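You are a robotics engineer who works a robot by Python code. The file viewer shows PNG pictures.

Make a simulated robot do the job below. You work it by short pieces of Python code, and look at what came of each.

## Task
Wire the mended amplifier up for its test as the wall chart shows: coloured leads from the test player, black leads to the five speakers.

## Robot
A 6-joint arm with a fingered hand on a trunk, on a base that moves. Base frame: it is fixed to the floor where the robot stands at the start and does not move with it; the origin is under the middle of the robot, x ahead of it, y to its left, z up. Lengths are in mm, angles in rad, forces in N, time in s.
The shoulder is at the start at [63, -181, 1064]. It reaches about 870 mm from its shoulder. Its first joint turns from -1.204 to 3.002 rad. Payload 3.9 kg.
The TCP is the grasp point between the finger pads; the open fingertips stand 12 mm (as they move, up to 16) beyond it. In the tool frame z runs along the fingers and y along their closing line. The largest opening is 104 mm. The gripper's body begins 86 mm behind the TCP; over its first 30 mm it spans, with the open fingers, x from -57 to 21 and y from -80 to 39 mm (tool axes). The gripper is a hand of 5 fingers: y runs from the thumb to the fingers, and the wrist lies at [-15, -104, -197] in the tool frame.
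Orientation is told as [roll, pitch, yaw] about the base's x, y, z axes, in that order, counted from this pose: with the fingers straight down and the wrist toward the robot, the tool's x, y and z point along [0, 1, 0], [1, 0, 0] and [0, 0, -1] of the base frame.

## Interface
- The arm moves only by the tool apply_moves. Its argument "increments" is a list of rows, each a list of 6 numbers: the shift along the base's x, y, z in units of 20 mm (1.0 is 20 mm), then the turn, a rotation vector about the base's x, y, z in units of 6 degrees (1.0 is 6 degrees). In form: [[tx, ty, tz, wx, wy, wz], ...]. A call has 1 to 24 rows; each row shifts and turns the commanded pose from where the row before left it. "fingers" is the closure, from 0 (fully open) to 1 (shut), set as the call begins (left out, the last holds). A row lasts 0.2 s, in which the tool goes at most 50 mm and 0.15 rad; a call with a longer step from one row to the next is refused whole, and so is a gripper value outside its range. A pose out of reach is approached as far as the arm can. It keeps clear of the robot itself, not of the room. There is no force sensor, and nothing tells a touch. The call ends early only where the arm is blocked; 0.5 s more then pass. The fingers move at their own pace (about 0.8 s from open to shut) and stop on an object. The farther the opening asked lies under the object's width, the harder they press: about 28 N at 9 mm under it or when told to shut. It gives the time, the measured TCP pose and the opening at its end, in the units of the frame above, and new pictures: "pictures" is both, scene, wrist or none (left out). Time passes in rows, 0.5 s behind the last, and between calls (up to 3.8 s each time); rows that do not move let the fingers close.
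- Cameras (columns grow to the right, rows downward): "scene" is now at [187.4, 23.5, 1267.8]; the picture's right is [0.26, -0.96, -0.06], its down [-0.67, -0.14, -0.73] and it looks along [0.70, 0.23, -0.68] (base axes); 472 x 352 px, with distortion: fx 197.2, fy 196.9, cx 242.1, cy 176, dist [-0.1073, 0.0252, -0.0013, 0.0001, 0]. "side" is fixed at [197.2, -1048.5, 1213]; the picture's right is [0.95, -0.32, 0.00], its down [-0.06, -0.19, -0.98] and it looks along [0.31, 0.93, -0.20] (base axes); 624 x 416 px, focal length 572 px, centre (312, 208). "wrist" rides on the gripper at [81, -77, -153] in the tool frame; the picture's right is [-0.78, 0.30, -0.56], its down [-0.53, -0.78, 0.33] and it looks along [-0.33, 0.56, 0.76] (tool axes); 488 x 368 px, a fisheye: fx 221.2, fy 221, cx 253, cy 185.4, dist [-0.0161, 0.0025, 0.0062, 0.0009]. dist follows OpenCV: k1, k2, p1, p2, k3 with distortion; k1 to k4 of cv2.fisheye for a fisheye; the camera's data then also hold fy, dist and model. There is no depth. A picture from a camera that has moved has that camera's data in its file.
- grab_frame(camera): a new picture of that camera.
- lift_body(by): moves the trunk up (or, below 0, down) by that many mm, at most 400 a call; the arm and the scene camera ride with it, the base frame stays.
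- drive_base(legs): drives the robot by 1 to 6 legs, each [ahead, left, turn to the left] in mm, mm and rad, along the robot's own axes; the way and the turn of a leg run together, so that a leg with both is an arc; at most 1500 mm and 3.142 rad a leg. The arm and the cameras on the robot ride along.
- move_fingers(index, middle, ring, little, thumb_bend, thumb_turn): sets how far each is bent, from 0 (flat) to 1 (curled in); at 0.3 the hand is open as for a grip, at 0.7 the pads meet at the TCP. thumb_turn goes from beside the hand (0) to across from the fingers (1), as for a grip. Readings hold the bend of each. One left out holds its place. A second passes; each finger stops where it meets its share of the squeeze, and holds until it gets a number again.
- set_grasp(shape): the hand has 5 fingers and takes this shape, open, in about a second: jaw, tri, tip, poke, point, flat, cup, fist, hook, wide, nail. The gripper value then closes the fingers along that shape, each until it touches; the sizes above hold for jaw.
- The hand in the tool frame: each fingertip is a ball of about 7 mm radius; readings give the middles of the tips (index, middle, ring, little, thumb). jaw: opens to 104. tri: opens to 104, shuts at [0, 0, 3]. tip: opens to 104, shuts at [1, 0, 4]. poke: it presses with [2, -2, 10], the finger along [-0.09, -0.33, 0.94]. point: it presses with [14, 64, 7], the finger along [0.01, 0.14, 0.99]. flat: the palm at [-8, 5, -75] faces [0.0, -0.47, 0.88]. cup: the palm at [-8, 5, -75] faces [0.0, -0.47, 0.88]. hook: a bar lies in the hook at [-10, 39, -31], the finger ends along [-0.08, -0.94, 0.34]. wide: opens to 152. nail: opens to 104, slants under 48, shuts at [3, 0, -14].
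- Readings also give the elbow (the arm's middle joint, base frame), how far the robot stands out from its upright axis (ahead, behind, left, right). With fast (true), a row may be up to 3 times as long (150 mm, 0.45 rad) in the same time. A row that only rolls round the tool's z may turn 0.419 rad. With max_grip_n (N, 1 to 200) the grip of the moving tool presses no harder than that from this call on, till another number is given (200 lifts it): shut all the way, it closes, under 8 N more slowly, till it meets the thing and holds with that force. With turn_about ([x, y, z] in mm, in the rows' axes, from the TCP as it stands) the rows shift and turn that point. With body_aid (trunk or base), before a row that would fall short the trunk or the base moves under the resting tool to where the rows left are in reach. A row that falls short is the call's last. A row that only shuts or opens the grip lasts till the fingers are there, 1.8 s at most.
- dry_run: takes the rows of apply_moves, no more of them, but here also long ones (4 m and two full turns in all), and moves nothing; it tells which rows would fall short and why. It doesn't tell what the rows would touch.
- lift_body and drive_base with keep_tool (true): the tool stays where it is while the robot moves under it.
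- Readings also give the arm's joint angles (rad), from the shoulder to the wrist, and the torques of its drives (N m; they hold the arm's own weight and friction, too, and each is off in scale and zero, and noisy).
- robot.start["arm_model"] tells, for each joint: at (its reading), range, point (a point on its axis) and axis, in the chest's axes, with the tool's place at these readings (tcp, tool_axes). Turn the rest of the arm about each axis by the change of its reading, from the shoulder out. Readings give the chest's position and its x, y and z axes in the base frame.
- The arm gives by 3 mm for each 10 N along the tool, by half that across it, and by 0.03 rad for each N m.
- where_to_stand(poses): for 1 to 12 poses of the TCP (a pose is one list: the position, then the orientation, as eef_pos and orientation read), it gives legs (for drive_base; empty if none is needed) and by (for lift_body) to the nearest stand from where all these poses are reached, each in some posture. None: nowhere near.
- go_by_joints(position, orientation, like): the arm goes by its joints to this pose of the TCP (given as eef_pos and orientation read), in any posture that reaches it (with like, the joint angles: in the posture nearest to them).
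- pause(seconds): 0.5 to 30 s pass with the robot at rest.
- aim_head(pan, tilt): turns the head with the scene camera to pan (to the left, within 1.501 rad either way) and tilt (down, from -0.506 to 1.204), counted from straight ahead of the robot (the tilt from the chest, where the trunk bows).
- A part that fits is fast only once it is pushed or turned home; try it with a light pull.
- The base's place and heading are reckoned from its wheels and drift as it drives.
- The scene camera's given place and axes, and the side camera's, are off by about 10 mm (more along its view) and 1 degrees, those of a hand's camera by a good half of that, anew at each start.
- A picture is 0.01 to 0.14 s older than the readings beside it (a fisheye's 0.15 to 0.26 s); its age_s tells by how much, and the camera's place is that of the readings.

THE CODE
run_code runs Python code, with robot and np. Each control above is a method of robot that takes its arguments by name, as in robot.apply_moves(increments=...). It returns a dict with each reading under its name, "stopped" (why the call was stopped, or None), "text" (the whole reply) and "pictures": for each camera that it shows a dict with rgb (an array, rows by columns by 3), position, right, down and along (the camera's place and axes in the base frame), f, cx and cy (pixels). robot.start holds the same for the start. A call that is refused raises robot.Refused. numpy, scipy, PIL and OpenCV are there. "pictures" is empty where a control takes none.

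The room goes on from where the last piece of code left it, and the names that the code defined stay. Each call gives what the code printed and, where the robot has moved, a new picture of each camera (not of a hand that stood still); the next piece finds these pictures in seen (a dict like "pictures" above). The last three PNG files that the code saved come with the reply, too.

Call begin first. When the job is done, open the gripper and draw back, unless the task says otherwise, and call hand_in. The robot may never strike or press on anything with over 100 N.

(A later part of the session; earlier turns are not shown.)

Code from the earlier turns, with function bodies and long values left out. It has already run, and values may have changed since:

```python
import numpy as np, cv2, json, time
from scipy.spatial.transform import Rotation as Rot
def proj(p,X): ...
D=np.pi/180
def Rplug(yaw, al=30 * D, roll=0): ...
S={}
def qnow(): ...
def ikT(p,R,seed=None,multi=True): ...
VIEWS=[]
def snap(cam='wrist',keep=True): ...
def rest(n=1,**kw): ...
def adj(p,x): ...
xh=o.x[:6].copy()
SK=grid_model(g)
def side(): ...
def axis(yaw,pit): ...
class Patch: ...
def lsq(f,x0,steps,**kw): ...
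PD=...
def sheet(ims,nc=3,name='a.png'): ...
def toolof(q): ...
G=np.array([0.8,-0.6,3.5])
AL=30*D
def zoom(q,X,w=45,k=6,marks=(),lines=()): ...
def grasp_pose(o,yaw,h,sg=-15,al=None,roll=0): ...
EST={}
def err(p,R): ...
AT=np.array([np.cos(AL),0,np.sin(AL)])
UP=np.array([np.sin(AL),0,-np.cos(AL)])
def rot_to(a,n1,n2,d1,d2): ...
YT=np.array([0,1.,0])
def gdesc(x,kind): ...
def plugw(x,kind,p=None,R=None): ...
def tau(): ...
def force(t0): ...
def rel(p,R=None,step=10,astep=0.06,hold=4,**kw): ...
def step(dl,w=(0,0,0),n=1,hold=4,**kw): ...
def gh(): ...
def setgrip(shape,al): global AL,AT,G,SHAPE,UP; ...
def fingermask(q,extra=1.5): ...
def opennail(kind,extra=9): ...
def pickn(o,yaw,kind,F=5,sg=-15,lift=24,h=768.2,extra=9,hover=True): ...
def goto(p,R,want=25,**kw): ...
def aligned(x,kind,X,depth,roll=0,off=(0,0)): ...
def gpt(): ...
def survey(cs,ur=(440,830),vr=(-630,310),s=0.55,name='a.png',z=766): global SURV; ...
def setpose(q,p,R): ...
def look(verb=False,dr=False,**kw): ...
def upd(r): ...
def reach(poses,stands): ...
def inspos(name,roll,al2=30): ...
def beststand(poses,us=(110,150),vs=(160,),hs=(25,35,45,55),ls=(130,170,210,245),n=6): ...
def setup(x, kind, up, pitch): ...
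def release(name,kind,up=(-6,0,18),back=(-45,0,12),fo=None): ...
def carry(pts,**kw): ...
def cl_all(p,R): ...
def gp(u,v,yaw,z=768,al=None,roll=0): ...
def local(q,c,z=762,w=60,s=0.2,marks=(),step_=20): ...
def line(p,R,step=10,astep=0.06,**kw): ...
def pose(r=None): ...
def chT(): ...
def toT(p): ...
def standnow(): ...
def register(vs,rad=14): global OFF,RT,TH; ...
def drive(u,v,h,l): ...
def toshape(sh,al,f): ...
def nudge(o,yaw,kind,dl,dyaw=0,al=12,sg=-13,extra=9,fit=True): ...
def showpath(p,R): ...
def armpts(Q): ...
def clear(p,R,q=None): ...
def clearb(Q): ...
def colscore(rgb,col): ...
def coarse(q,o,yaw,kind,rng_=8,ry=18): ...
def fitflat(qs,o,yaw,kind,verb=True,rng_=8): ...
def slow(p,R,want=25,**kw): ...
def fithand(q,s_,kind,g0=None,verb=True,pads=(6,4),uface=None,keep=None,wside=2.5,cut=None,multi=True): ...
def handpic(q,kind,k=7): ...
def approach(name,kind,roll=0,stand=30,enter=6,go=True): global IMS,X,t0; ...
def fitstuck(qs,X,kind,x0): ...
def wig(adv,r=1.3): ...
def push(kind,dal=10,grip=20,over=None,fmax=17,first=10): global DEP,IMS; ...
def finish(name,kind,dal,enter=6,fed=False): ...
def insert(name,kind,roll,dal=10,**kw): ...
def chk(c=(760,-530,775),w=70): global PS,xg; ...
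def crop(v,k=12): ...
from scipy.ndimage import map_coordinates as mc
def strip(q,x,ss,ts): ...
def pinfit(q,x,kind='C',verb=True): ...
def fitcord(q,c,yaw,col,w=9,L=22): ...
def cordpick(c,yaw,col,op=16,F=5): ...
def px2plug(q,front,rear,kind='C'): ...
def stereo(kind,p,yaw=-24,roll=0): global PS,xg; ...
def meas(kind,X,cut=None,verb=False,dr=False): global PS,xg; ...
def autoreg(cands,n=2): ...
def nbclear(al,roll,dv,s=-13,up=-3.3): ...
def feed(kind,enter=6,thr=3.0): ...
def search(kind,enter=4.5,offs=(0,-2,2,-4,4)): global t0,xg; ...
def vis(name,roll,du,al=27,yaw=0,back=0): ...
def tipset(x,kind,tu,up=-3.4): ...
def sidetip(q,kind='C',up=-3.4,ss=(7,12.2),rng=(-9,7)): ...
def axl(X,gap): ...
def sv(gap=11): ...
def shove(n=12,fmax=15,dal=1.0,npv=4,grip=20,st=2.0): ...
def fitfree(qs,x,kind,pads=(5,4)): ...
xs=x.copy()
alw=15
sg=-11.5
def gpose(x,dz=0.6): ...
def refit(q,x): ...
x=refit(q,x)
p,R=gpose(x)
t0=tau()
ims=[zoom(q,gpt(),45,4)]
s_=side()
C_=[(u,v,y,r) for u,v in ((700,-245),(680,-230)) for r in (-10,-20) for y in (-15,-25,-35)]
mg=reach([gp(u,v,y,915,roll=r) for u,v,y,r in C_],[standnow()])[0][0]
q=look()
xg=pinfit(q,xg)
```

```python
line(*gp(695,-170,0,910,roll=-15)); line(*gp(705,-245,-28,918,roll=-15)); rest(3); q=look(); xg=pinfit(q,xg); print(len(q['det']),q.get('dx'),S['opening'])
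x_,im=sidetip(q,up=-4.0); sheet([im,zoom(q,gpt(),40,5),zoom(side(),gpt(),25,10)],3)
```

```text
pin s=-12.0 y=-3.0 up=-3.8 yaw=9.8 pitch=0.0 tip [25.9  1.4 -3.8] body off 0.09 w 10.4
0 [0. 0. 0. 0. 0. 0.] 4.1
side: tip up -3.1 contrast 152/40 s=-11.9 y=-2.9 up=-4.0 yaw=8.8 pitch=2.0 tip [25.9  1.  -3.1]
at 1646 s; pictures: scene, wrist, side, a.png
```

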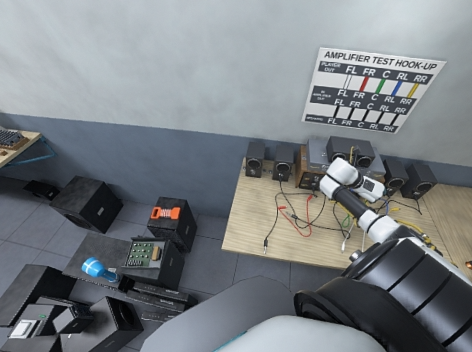

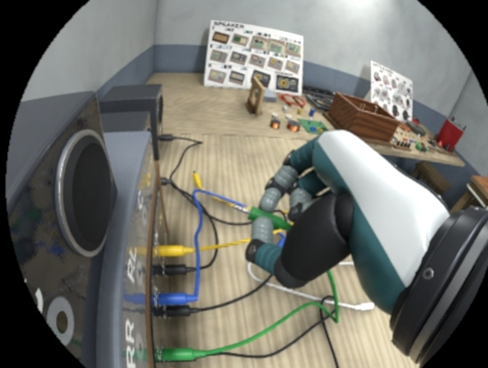

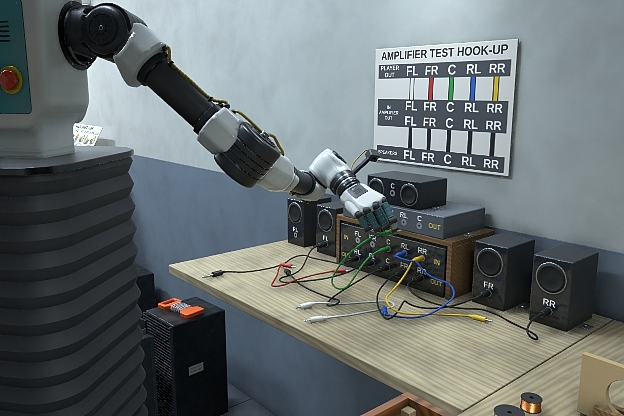

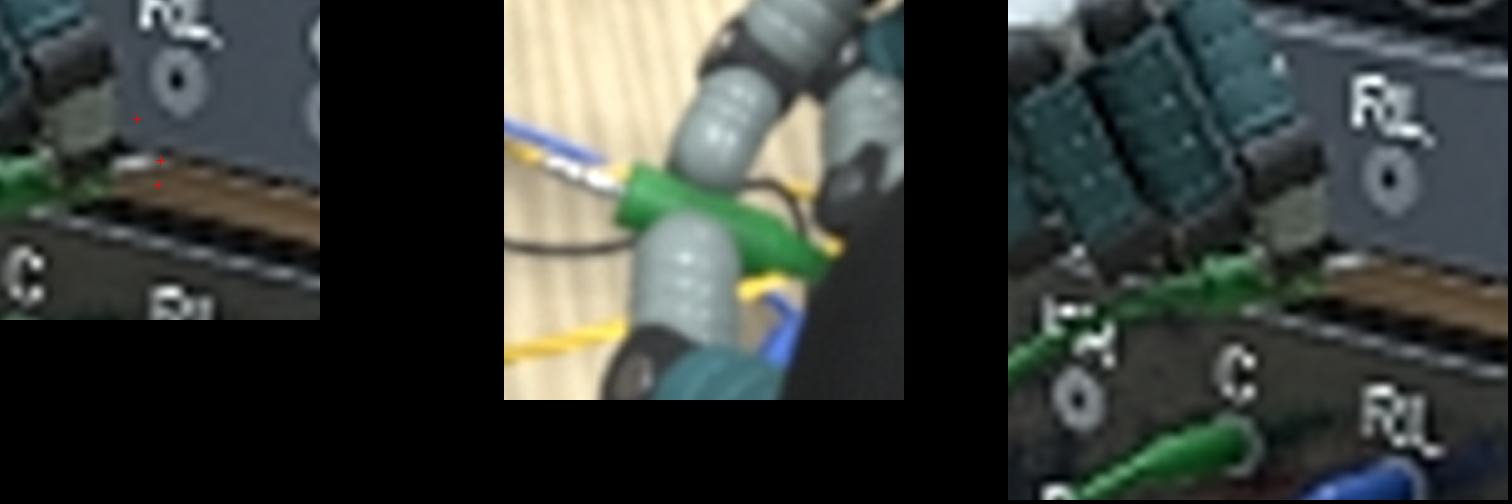

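```python
def sidetip(q,kind='C',up=-3.4,ss=(5,12.2),rng=(-9,7),s_=None,x0=None):
    s_=s_ or side(); x0=xg if x0 is None else x0; p,R=toolof(q); tus=np.arange(rng[0],rng[1],0.25); g=s_['rgb'].min(-1).astype(float); sc_=[]; T=[]
    for tu in tus:
        x=tipset(x0,kind,tu,up); a=R@rot_to(AT,YT,UP,x[3],x[4]); Y=p+R@x[:3]+np.linspace(*ss,8)[:,None]*a; uv=proj(s_,Y); sc_.append(mc(g,[uv[:,1],uv[:,0]],order=3).mean()); T.append(Y[-1])
    sc_=np.array(sc_); i=sc_.argmax(); w=np.clip(sc_-(0.5*sc_.max()+0.5*sc_.min()),0,None)*(np.abs(tus-tus[i])<3); tu=(w*tus).sum()/w.sum()
    x=tipset(x0,kind,tu,up); t_=plugw(x,kind,p,R)[0]; print('side: tip up %.1f'%tu,'contrast %.0f/%.0f'%(sc_.max(),sc_.min()),gdesc(x,kind))
    return x,zoom(s_,t_,16,10,[t_,T[0],T[-1]])
qs,ss_,xs_=q,side(),xg.copy(); xg=x_; X=SK['plC']
p,R=aligned(xg,'C',X,-50,-15*D); line(p,R); rest(3); e,a_,q=meas('C',X,verb=True); print(e,a_,len(q['det']),q['dx'])
g1=gpt(); p0,R0_=toolof(adj(q,xh) if 0 else adj(VIEWS[q['id']],xh)); dG=g1-(p0+R0_@G); print('correction at grip',dG)
p1,R1=toolof(qs); x_,im=sidetip(setpose(qs,p1+dG,R1),up=-4.0,s_=ss_,x0=xs_); sheet([im,zoom(q,X+e/2,45,5,[X,X+e])],2)
```

```text
pin s=-12.3 y=-1.8 up=-4.0 yaw=2.8 pitch=2.0 tip [26.1 -0.5 -3.1] body off -0.01 w 10.8
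[-50.27   2.05  -3.27] [ 0.99  0.1  -0.02] 4 [-0.15 -0.2   1.27 -1.29  0.28 -0.63]
correction at grip [ 0.23 -0.86 -0.87]
side: tip up -1.9 contrast 148/36 s=-11.7 y=-2.8 up=-4.0 yaw=7.4 pitch=4.9 tip [25.8  0.4 -1.8]
at 1650 s; pictures: scene, wrist, side, a.png
```

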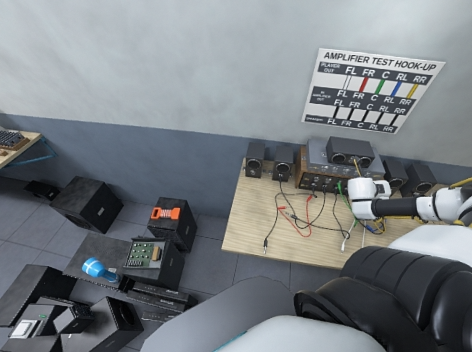

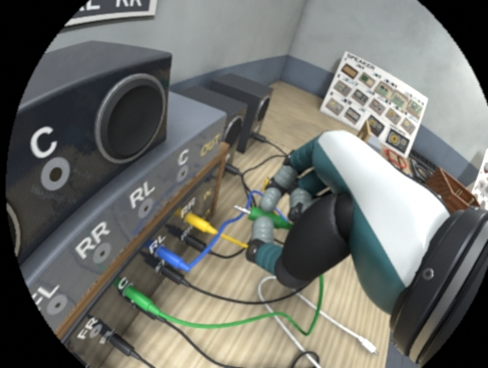

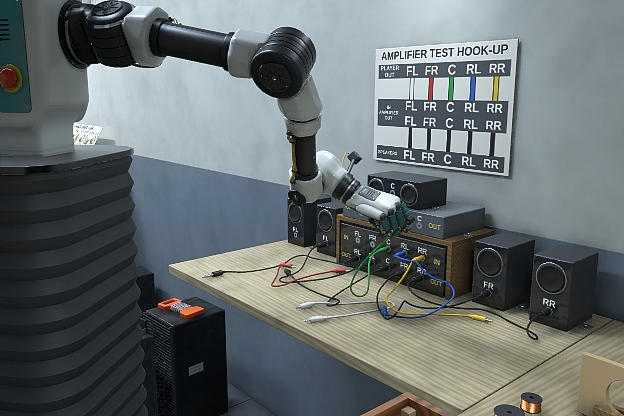

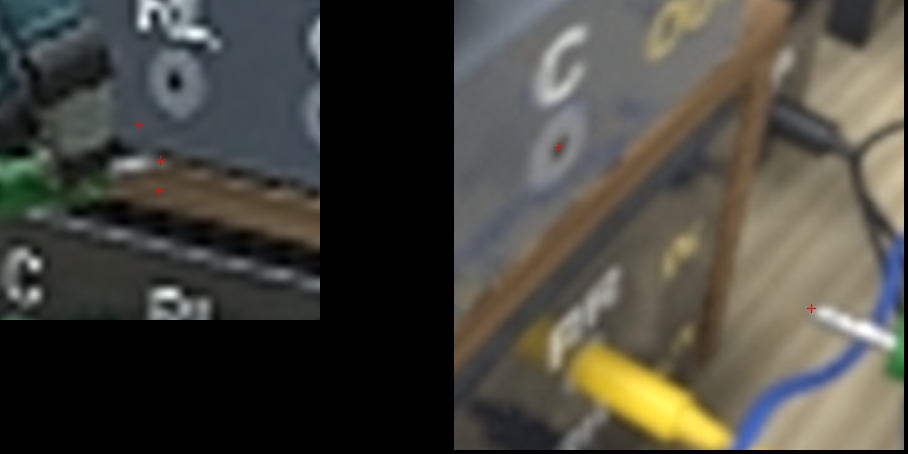

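```python
xg=tipset(xg,'C',-2.5,-4.0)
approach('plC','C',roll=-18,stand=36,go=False); print(gdesc(xg,'C'),cl_all(EST['p']+[8,0,0],EST['R'])[[0,15,16]])
ok=feed('C',5,thr=2.8); print(ok,S['opening']); q=setpose(snap(),EST['p'],EST['R']); pinfit(q,xg)
def axl(X,gap): return [(X-[gap+a,0,0]+[0,0,b],X-[gap+c,0,0]+[0,0,d]) for a,b,c,d in ((0,5,25.6,5),(0,-5,25.6,-5),(25.6,0,36.6,0))]
def both(gap=9.5):
    q=look(dr=True); sheet([zoom(q,X-[16,0,0],34,8,[X,X-[gap,0,0],X-[gap+25.6,0,0]]),zoom(side(),X-[22,0,0],20,13,[X],axl(X,gap))],2,'b.png')
both()
```

```text
pin s=-13.5 y=-1.7 up=-4.0 yaw=2.5 pitch=3.3 tip [27.4 -0.5 -2.4] body off -0.02 w 10.8
[-36.92  -2.43   3.18] [ 1.   -0.    0.01] 3 True
[-30.8    0.22   0.61] [ 1.   -0.02  0.  ] 2 False
  moved in hand? [-0.6 -0.  -0.3]
[-12.18  -0.07  -0.27] [ 1.   -0.02  0.  ] 1 [0.45 0.36 0.2 ]
[-3.81 -0.19  0.18] [ 1.   -0.02  0.  ] 1 [-0.07 -0.3   0.04]
s=-12.0 y=-2.1 up=-4.0 yaw=3.7 pitch=3.3 tip [26.  -0.4 -2.5] [19. 19. 15.]
feed -0.5:[ 0.8 -0.5 -0.1] 1.1:[ 1.2 -0.1  0.1] 2.7:[1.6 0.4 0.4] 4.3:[3.5 0.3 0.3]
False 3.8
pin s=-12.2 y=-1.8 up=-4.0 yaw=4.5 pitch=3.3 tip [26.2  0.3 -2.5] body off -0.07 w 10.6
at 1660 s; pictures: scene, wrist, side, a.png, b.png
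```

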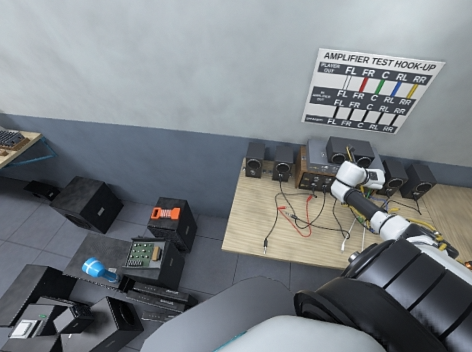

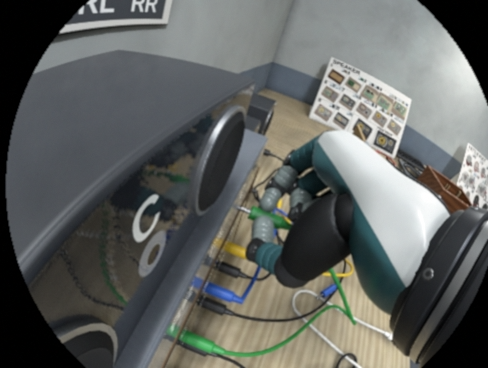

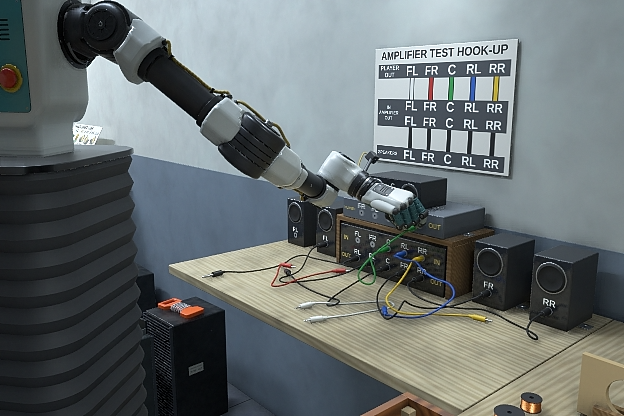

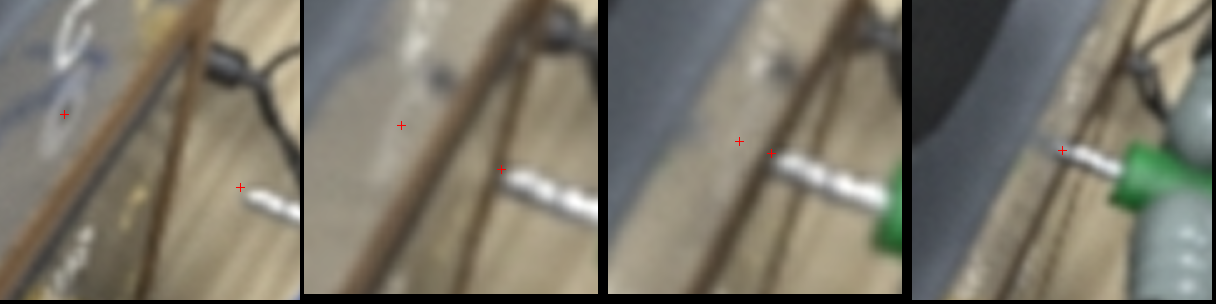

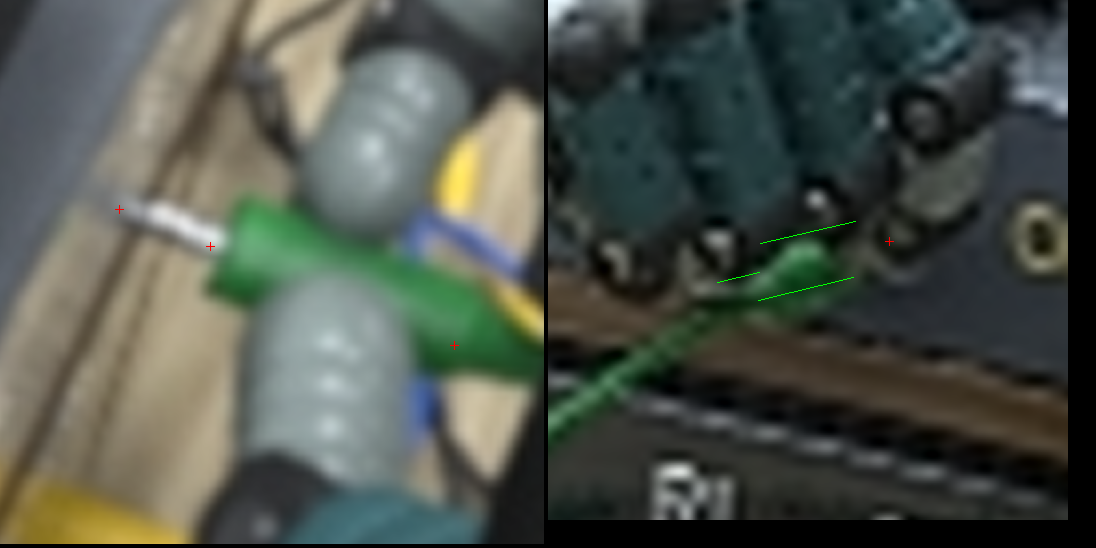

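```python
step([0.3,1.3,0.9],hold=2); step([0.5,1.3,0.9],hold=3); print(force(t0).round(1),S['opening']); step([1.5,0,0],hold=3); print(force(t0).round(1),S['opening']); both(8)
```

```text
[1.9 3.  1.6] 4.1
[2.8 1.7 0.4] 4.1
at 1662 s; pictures: scene, wrist, side, b.png
```

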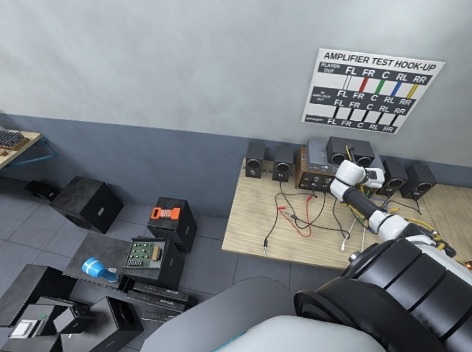

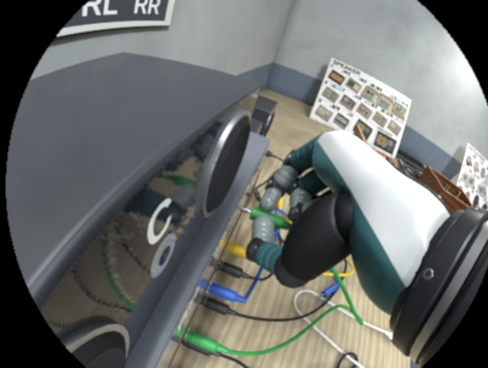

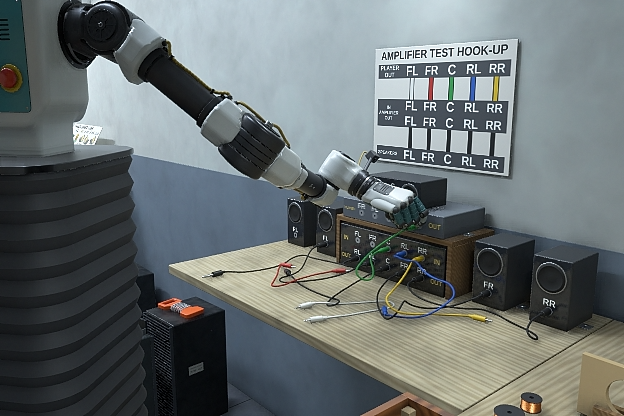

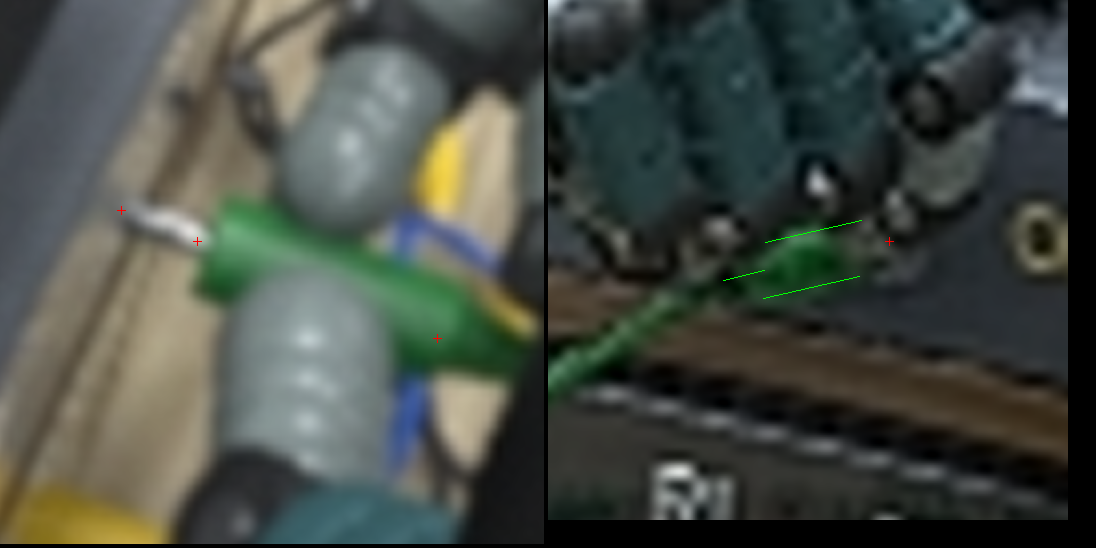

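```python
def letgo(kind='C',up=16,back=14):
    F=force(t0)
    if F[0]>1.5: step([-1.0,0,0],hold=2)
    rest(4,fingers=1-(2*PD[kind]['rb']+9)/104,max_grip_n=200); upd(robot.move_fingers(middle=1,ring=1,little=1))
    Rr=EST['R']@UP; Rr[0]=0; Rr/=np.linalg.norm(Rr); step(Rr*up+[-back*0.4,0,0],n=3,hold=0); step([-back*0.6,0,0],n=1)
def regrasp(kind,roll,gap,al=30,sg=17,dz=-0.7):
    global t0,xs
    c=X-[gap+sg,0,3]; R=Rplug(0,(al+10)*D,roll*D); n=R@np.array([np.sin((al+10)*D),0,-np.cos((al+10)*D)]); line(c+n*20+[-8,0,0]-R@G,R); rest(2); q=look(); s_=side()
    xs,ps,r=min([fitstuck([q,s_],X,kind,[gap,0,pt*D,0,0]) for pt in (4,12)],key=lambda t:t[2]); ims=[zoom(q,c,40,5,[X]),zoom(s_,c,20,10,[X])]
    if not(4<xs[0]<PD[kind]['lp']-1.5) or abs(xs[1])>0.25 or not -0.1<xs[2]<0.4 or len(q['det'])<2: sheet(ims,4); print('check',len(q['det'])); return False
    a_=axis(xs[1],xs[2]); c=X+[0,xs[3],xs[4]]-a_*(xs[0]+sg); R=Rplug(xs[1],al*D+xs[2],roll*D); p=c+n*dz-R@G
    if ikT(p,R) is None: print('no ik'); return False
    rel(p+n*10+[-2,0,0],R); q=look(); rel(p,R,step=4); q=look(); print(len(q['det']),gpt()-c); ims.append(zoom(q,c,40,5,[c,gpt()]))
    if np.abs(gpt()-c-n*dz).max()>1.0: rel(p,R); q=look(); print(gpt()-c)
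    t0=tau(); rest(6,fingers=1.0,max_grip_n=4); rest(3,fingers=1.0,max_grip_n=12); print('held',S['opening'])
    tip=X+[1.5,0,0]; p0,R0_=EST['p'].copy(),EST['R'].copy(); w=np.cross(a_,[1,0,0]); w*=np.arcsin(np.linalg.norm(w))/np.linalg.norm(w); M=Rot.from_rotvec(w).as_matrix()
    rel(tip+[0.8,0,0]+M@(p0-tip),M@R0_,step=2,astep=0.035); q=look(dr=True); print(force(t0).round(1),S['opening'],gpt()-X); ims.append(zoom(q,gpt(),40,5,[X])); sheet(ims,4); return S['opening']>4
letgo(); ok=regrasp('C',-18,8.8); print(ok)
```

```text
gap 7.2 yaw 3.0 pitch 7.8 [-0.41 -0.14] 1.6721874042511347
gap 7.2 yaw 3.4 pitch 8.1 [-0.33 -0.09] 1.6707004418769726
2 [ 0.3  -0.15 -0.35]
held 5.0
[1.6 1.1 0.5] 4.8 [-24.26  -0.27  -0.95]
True
at 1677 s; pictures: scene, wrist, side, a.png
```

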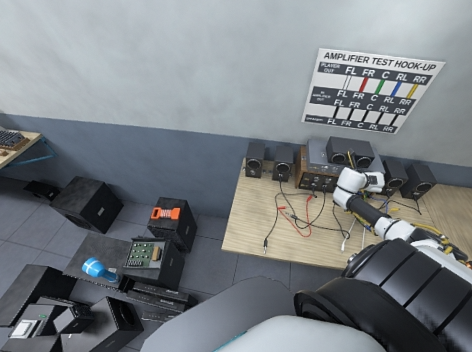

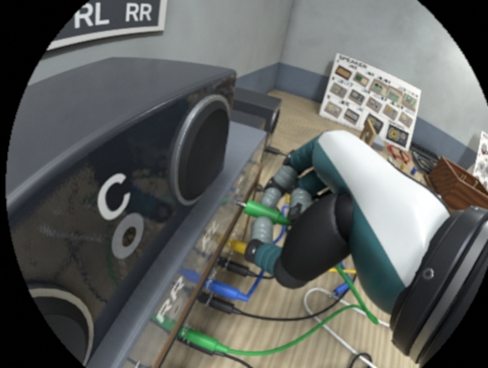

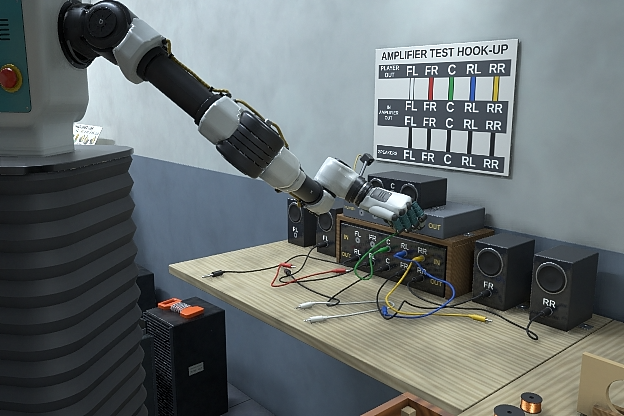

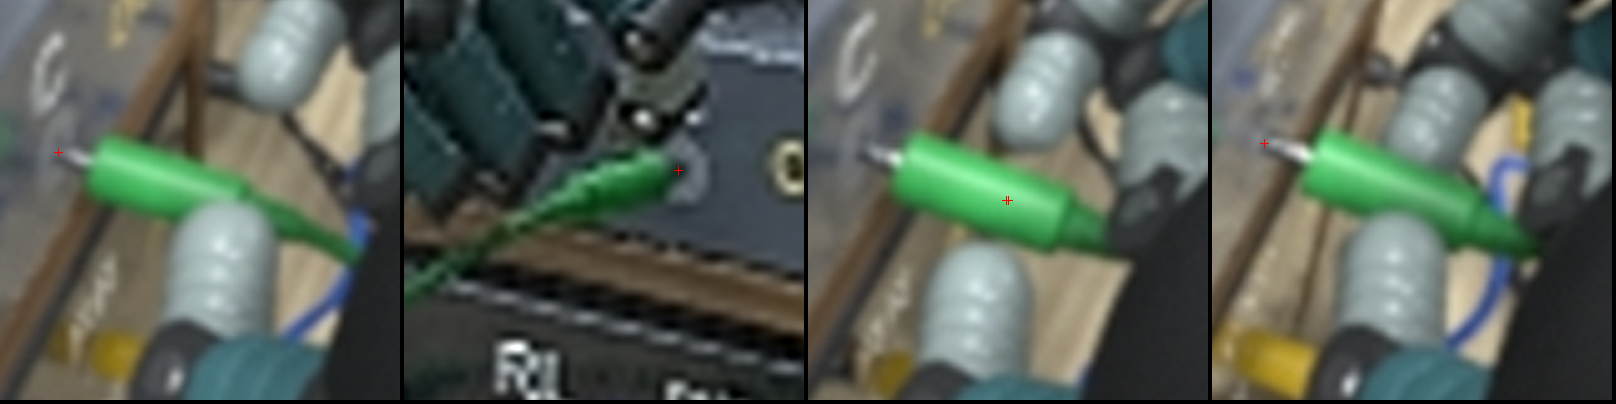

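```python
F=shove(n=10,fmax=15,dal=0.5,grip=18)
```

```text
-22:3.2 -20:4.8 -18:6.9 -16:7.9 -14:10.2 -12:9.0 -10:9.4 -8:13.4 -6:15.9 [15.9  0.6  1.1] 5.5 [24. 12.  8.]
at 1686 s; pictures: scene, wrist, side, c.png
```

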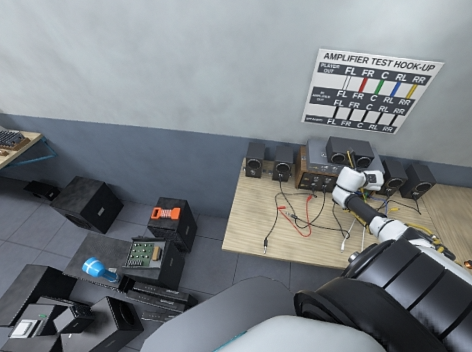

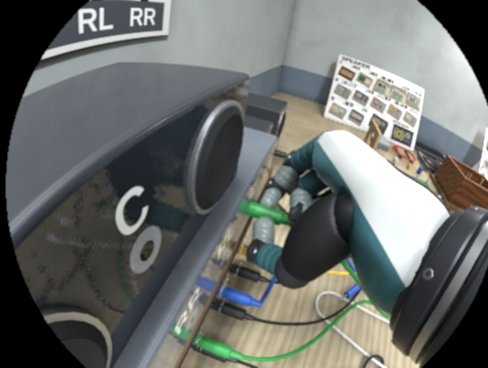

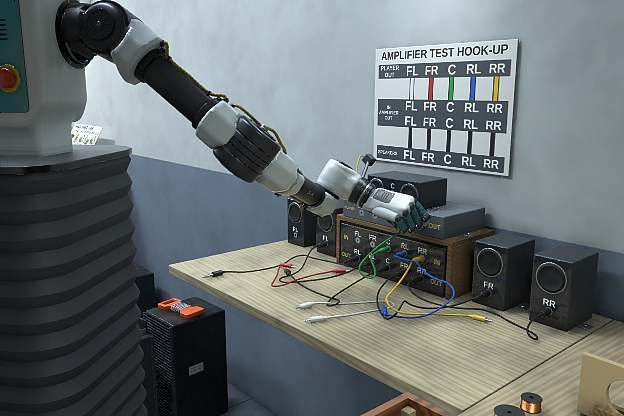

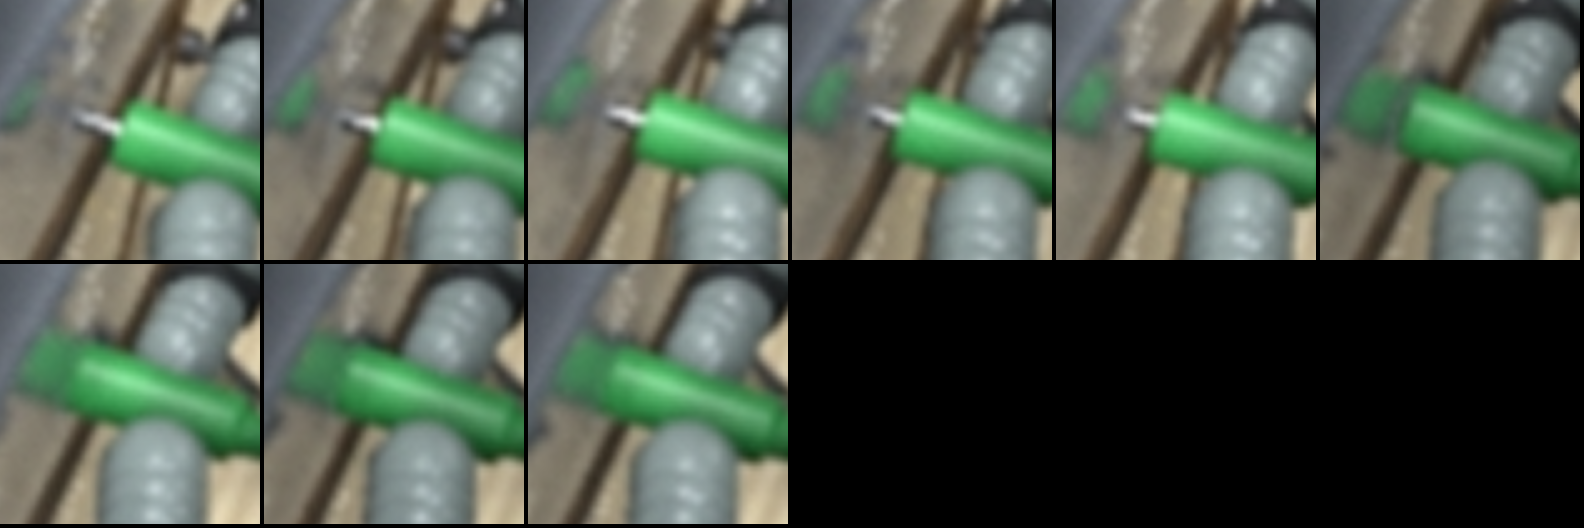

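```python
release('plC','C',back=(-35,15,10))
print(qnow())
line(*gp(700,-150,10,950,roll=-15))
survey([([640,60,1020],45,-5,10),([640,170,1000],60,-5,10)],ur=(440,850),vr=(-220,320),s=0.42)
```

```text
pull [-1.7  2.4  1.6]
plC gap by rear edge 3.25 rings 3
[-0.56  1.09  1.6   0.   -1.45  2.73]
at 1704 s; pictures: scene, wrist, side, b.png, a.png
```

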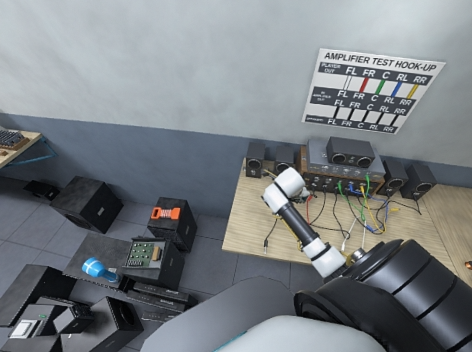

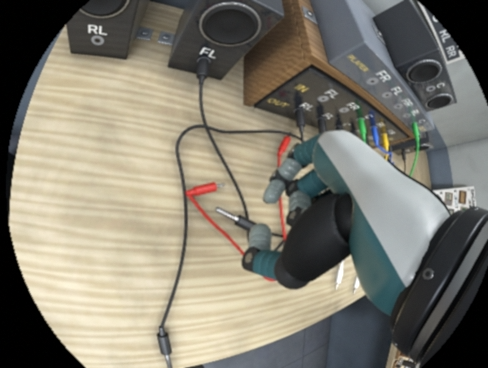

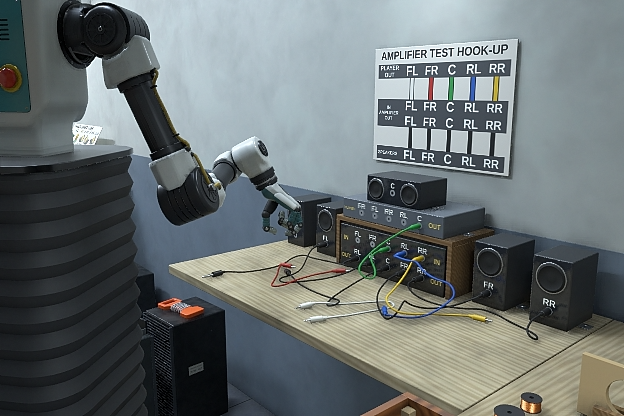

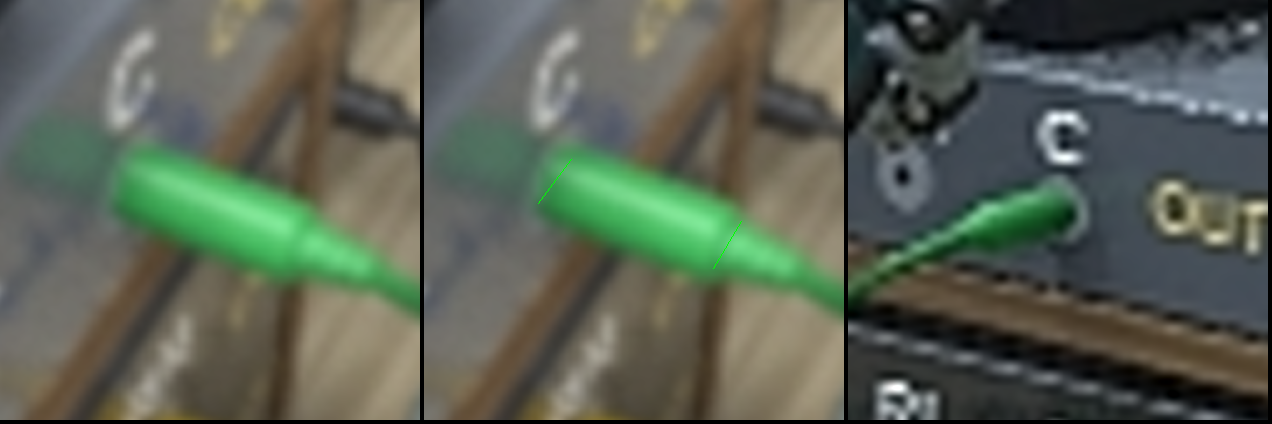

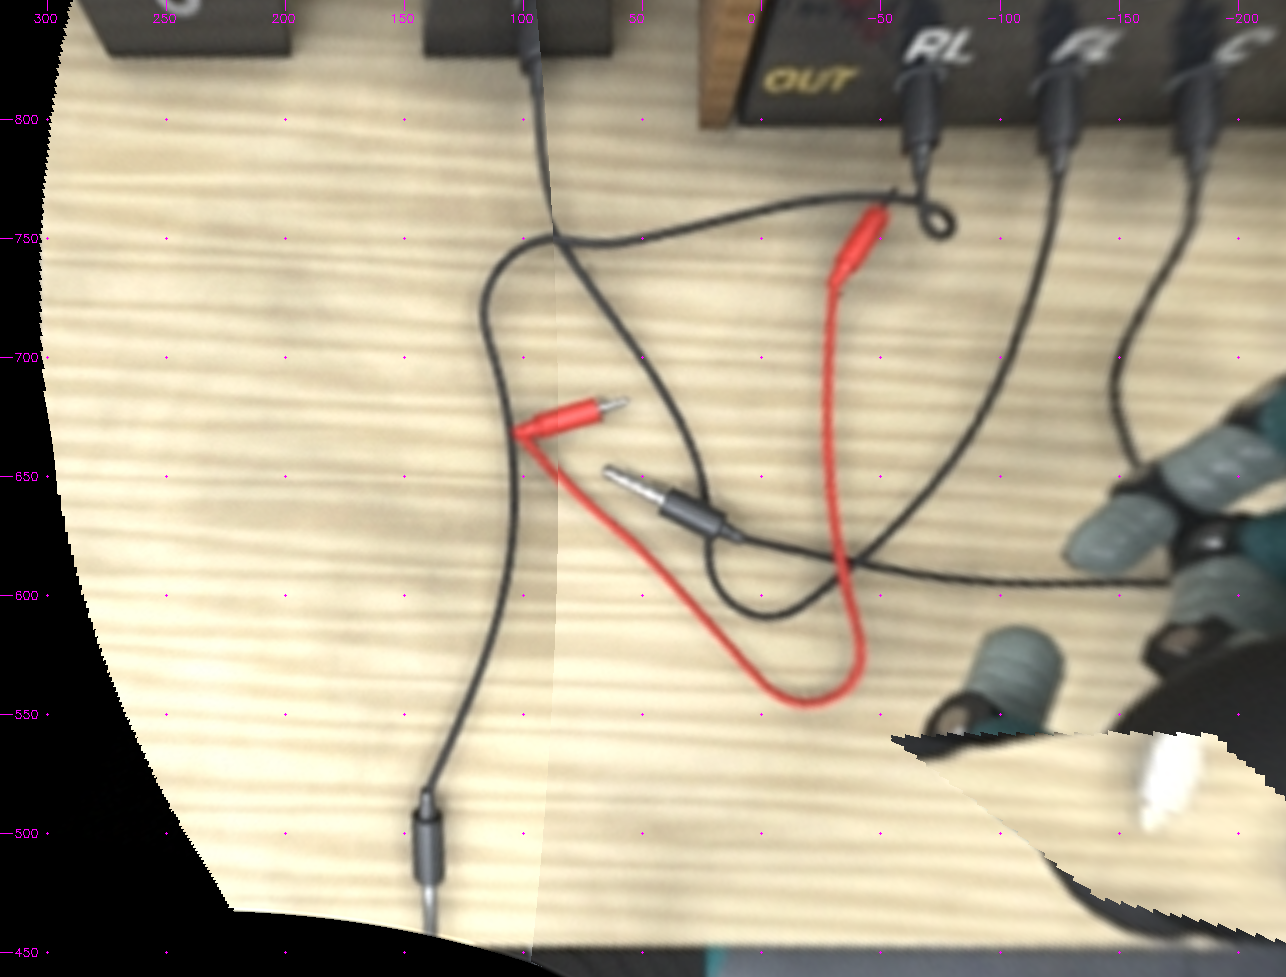

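```python
setgrip('nail',26); COL='K'
x,ps=fitflat([SURV[1]],(479,140),180*D,'K'); xr=x.copy()
P=[grasp_pose(x,x[3],h,-17) for h in (768,800)]+inspos('sRL',0,28)+inspos('sRL',15,28)+[gp(700,200,-25,795)]
print(reach(P,[standnow()])[0])
beststand(P,us=(110,),vs=(174,),hs=(39,45,52),ls=(130,170,210,245),n=8)
```

```text
flat [482.2 140.1 766. ] [181.6   0. ] rms 1.47 coarse 0.59 [2.2 0.1]
[[ 0.53  0.58 -0.33 -1.   -1.    0.25 -0.06 -1.   -1.  ]]
[110. 174.  39. 130.] [0.53 0.45 0.22 0.29 0.16 0.25 0.32 0.37 0.02]
[110. 174.  45. 170.] [0.63 0.53 0.3  0.31 0.05 0.32 0.4  0.41 0.07]
[110. 174.  52. 210.] [ 0.61  0.51  0.37  0.25 -0.05  0.37  0.39  0.38  0.08]
[110. 174.  45. 130.] [ 0.5   0.35  0.26  0.34  0.34  0.28  0.35  0.43 -1.  ]
[110. 174.  52. 170.] [ 0.47  0.27  0.29  0.38  0.28  0.33  0.4   0.44 -1.  ]
[110. 174.  39. 170.] [ 0.67  0.57  0.22  0.12 -1.    0.24  0.32  0.24  0.14]
[110. 174.  45. 210.] [ 0.71  0.66  0.3   0.   -1.    0.31  0.39  0.16  0.1 ]
[110. 174.  52. 245.] [ 0.7   0.62  0.26 -0.06 -1.    0.33  0.34  0.13  0.02]
at 1704 s; pictures: none, as the robot has not moved
```

```python
st=standnow(); goto(*gp(620,100,50,930,0)); drive(st[0],st[1],45,170)
autoreg([(u,v,y,z,al) for z,al in ((870,10),(850,20),(870,25)) for u,v,y in ((680,-40,25),(670,20,40),(660,-60,10),(650,40,20))])
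setgrip('nail',26)
goto(*gp(600,120,70,850,20)); p,R=grasp_pose(xr,xr[3],805,-17); slow(p,R)
xg=pickn(xr[:2],xr[3],'K',sg=-17)
if xg is not None:
    rest(3,fingers=1.0,max_grip_n=8); pa=showpath(*gp(640,200,30,825))
```

```text
(113.3, 169.4, 0.7822001896989836, 170.0) [622.08 150.87 842.  ]
at (670, 20, 40, 850, 20)
at (650, 40, 20, 850, 20)
reg 7 [ 0.93 -0.7  -0.96 -5.89  1.24 -0.65] 0.07
reg 6 [ 1.3  -0.99 -1.03 -1.13  2.78  0.32] 0.06
turn mrad -1.7 shift [-1.12 -0.66  1.4 ] (112.4, 169.7, 0.7804936285840097, 170.0)
flat [485.4 138.2 766. ] [183.  -0.] rms 1.8 coarse 0.49 [-0.8 -0.9]
flat [484.  139.4 765.9] [183.6   0. ] rms 1.91 coarse 0.45 [-2.4 -0.8]
at [-0.44  1.1   0.92  0.03  0.2  -0.08] 769.1 0.1
at [-0.09  0.59  0.44  0.05  0.17 -0.07] 768.6 -2.0
shut 10.0 [2.9, 10.8, -14.2] [2.9, -13.7, -16.5] 768.3 [-1.14  0.86 -2.06]
hand s=-17.5 y=2.5 up=-2.4 yaw=-3.9 pitch=-0.0 tip [47.2 -0.8 -2.4] rms 1.62
lifted 10.0 [2.9, 10.8, -14.2] [2.9, -13.7, -16.5]
hand s=-17.7 y=0.2 up=-2.4 yaw=0.3 pitch=-0.1 tip [47.3  0.5 -2.4] rms 2.05
[513. 144. 797.] yaw -179 pitch -1 (33.9, 11)
[550. 151. 806.] yaw 170 pitch -7 (41.3, 11)
[586. 158. 815.] yaw 155 pitch -14 (50.3, 15)
[615. 165. 824.] yaw 137 pitch -19 (59.9, 15)
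[640. 170. 830.] yaw 118 pitch -22 (70.5, 15)
[657. 173. 834.] yaw 99 pitch -21 (76.5, 16)
[668. 175. 836.] yaw 80 pitch -18 (75.0, 16)
[670. 177. 834.] yaw 63 pitch -13 (71.2, 16)
[662. 184. 830.] yaw 46 pitch -7 (65.4, 16)
[640. 200. 825.] yaw 30 pitch -0 (60.1, 16)
[640. 200. 825.] yaw 30 pitch -0 (60.1, 16)
at 1737 s; pictures: scene, wrist, side, a.png
```

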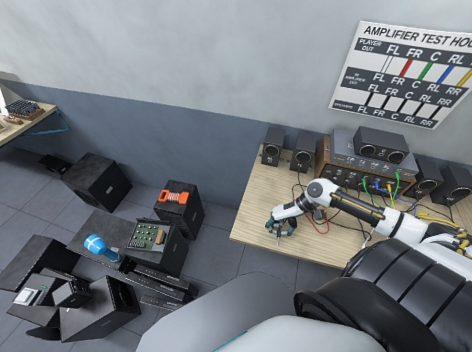

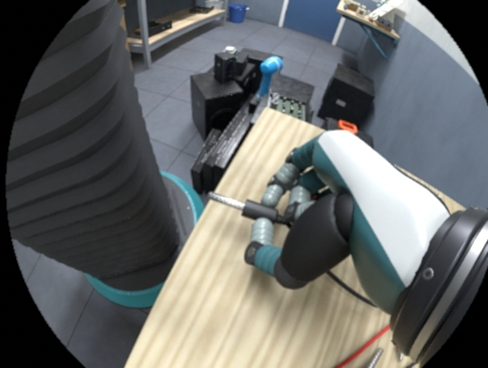

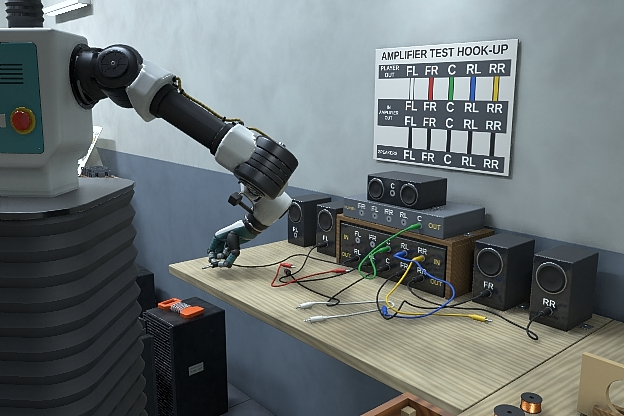

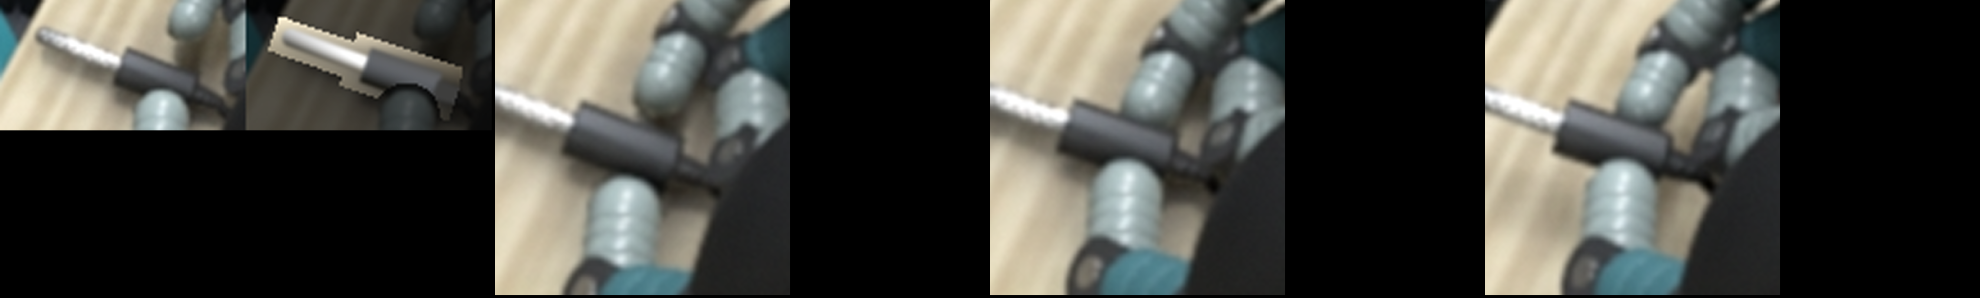

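```python
line(*gp(540,215,175,808))
pa=showpath(*gp(650,240,25,825)); slow(*gp(650,240,25,825))
C_=[(u,v,y) for u,v in ((700,200),(690,230),(680,170)) for y in (-10,-16,-22,-28)]
mg=reach([gp(u,v,y,795) for u,v,y in C_],[standnow()])[0][0]; print(mg.reshape(3,4))
u,v,y=min([c for c,m in zip(C_,mg) if m>0.07],key=lambda c:(c[2],-c[1])); print(u,v,y)
ims=stereo('K',[u,v,795],yaw=y); sheet(ims,3); print(len(EST['q']['det']),S['opening'])
```

```text
[551. 213. 803.] yaw 171 pitch -1 (40.7, 16)
[581. 218. 800.] yaw 156 pitch -6 (36.4, 11)
[609. 222. 802.] yaw 140 pitch -11 (38.8, 13)
[632. 225. 806.] yaw 123 pitch -15 (44.1, 13)
[650. 226. 812.] yaw 105 pitch -17 (51.0, 13)
[662. 226. 817.] yaw 87 pitch -17 (57.8, 13)
[670. 226. 821.] yaw 68 pitch -15 (61.9, 16)
[669. 227. 824.] yaw 50 pitch -11 (62.3, 16)
[660. 233. 825.] yaw 33 pitch -4 (61.2, 16)
[650. 240. 825.] yaw 25 pitch -0 (59.8, 16)
[[ 0.18  0.13  0.09  0.05]
 [ 0.18  0.13  0.09  0.06]
 [ 0.14  0.09  0.04 -1.  ]]
690 230 -22
hand s=-18.0 y=1.4 up=-2.8 yaw=-3.1 pitch=1.2 tip [47.7 -1.2 -1.8] rms 2.43
2 10.2
at 1755 s; pictures: scene, wrist, side, a.png
```

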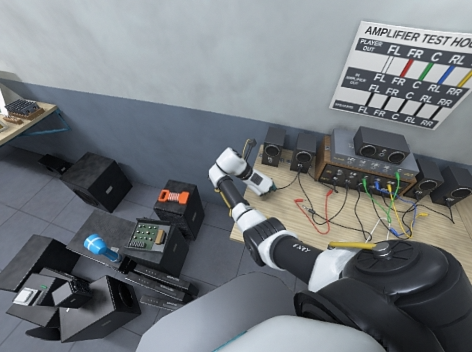

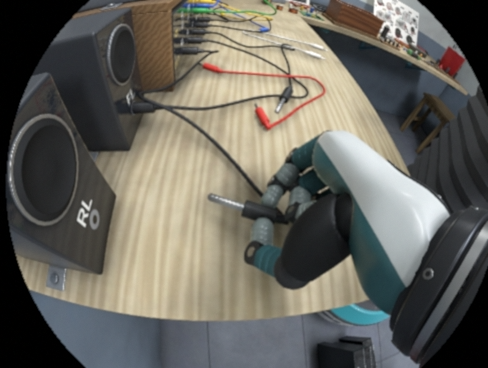

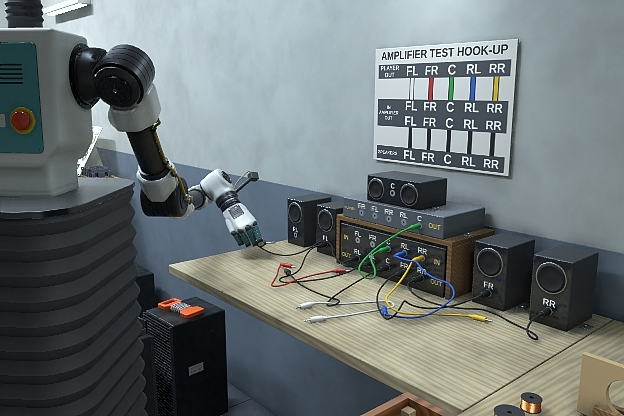

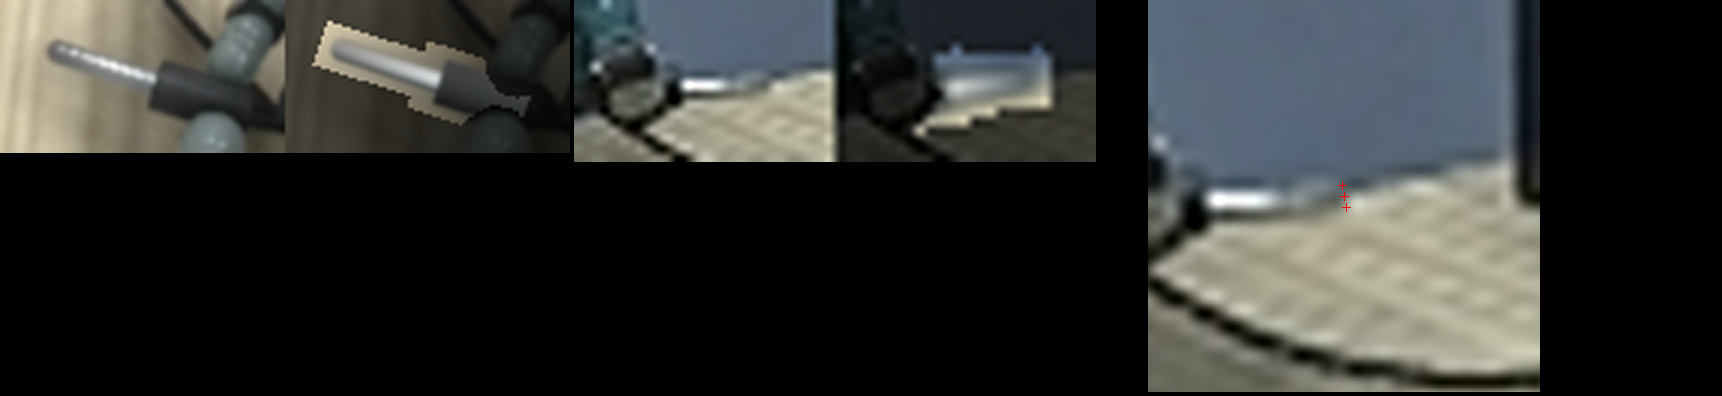

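```python
xg=setup(xg,'K',-2.6,0.4)
print([cl_all(*inspos('sRL',r,26)[-1])[:5] for r in (10,15,20)])
step([0,0,10])
approach('sRL','K',roll=15,stand=36,go=False); print(gdesc(xg,'K'))
ok=feed('K',8,thr=3.2); print(ok)
```

```text
[array([55., 40., 70., 31., 18.]), array([57., 40., 70., 31., 18.]), array([60., 41., 71., 31., 18.])]
hand s=-17.9 y=1.2 up=-2.6 yaw=-3.2 pitch=0.4 tip [47.5 -1.5 -2.3] rms 0.86
[-35.68   0.68   0.41] [ 1.   -0.    0.01] 1 True
[-30.17  -0.07   0.62] [1. 0. 0.] 1 True
[-10.71   1.11  -0.14] [1.   0.01 0.  ] 1 [-0.44  0.79 -0.11]
[-4.62 -0.49 -0.03] [1. 0. 0.] 1 [ 0.54 -0.22  0.11]
s=-17.8 y=1.2 up=-2.6 yaw=-3.2 pitch=0.4 tip [47.4 -1.4 -2.3]
feed -0.5:[ 0.9 -0.6 -0.4] 1.1:[ 0.8 -0.4 -0.1] 2.7:[ 0.8 -0.6 -0.3] 4.3:[ 0.7 -0.5 -0. ] 5.9:[ 0.9 -0.7 -0.3] 7.5:[ 0.8 -0.4  0. ]
True
at 1768 s; pictures: scene, wrist, side, a.png
```

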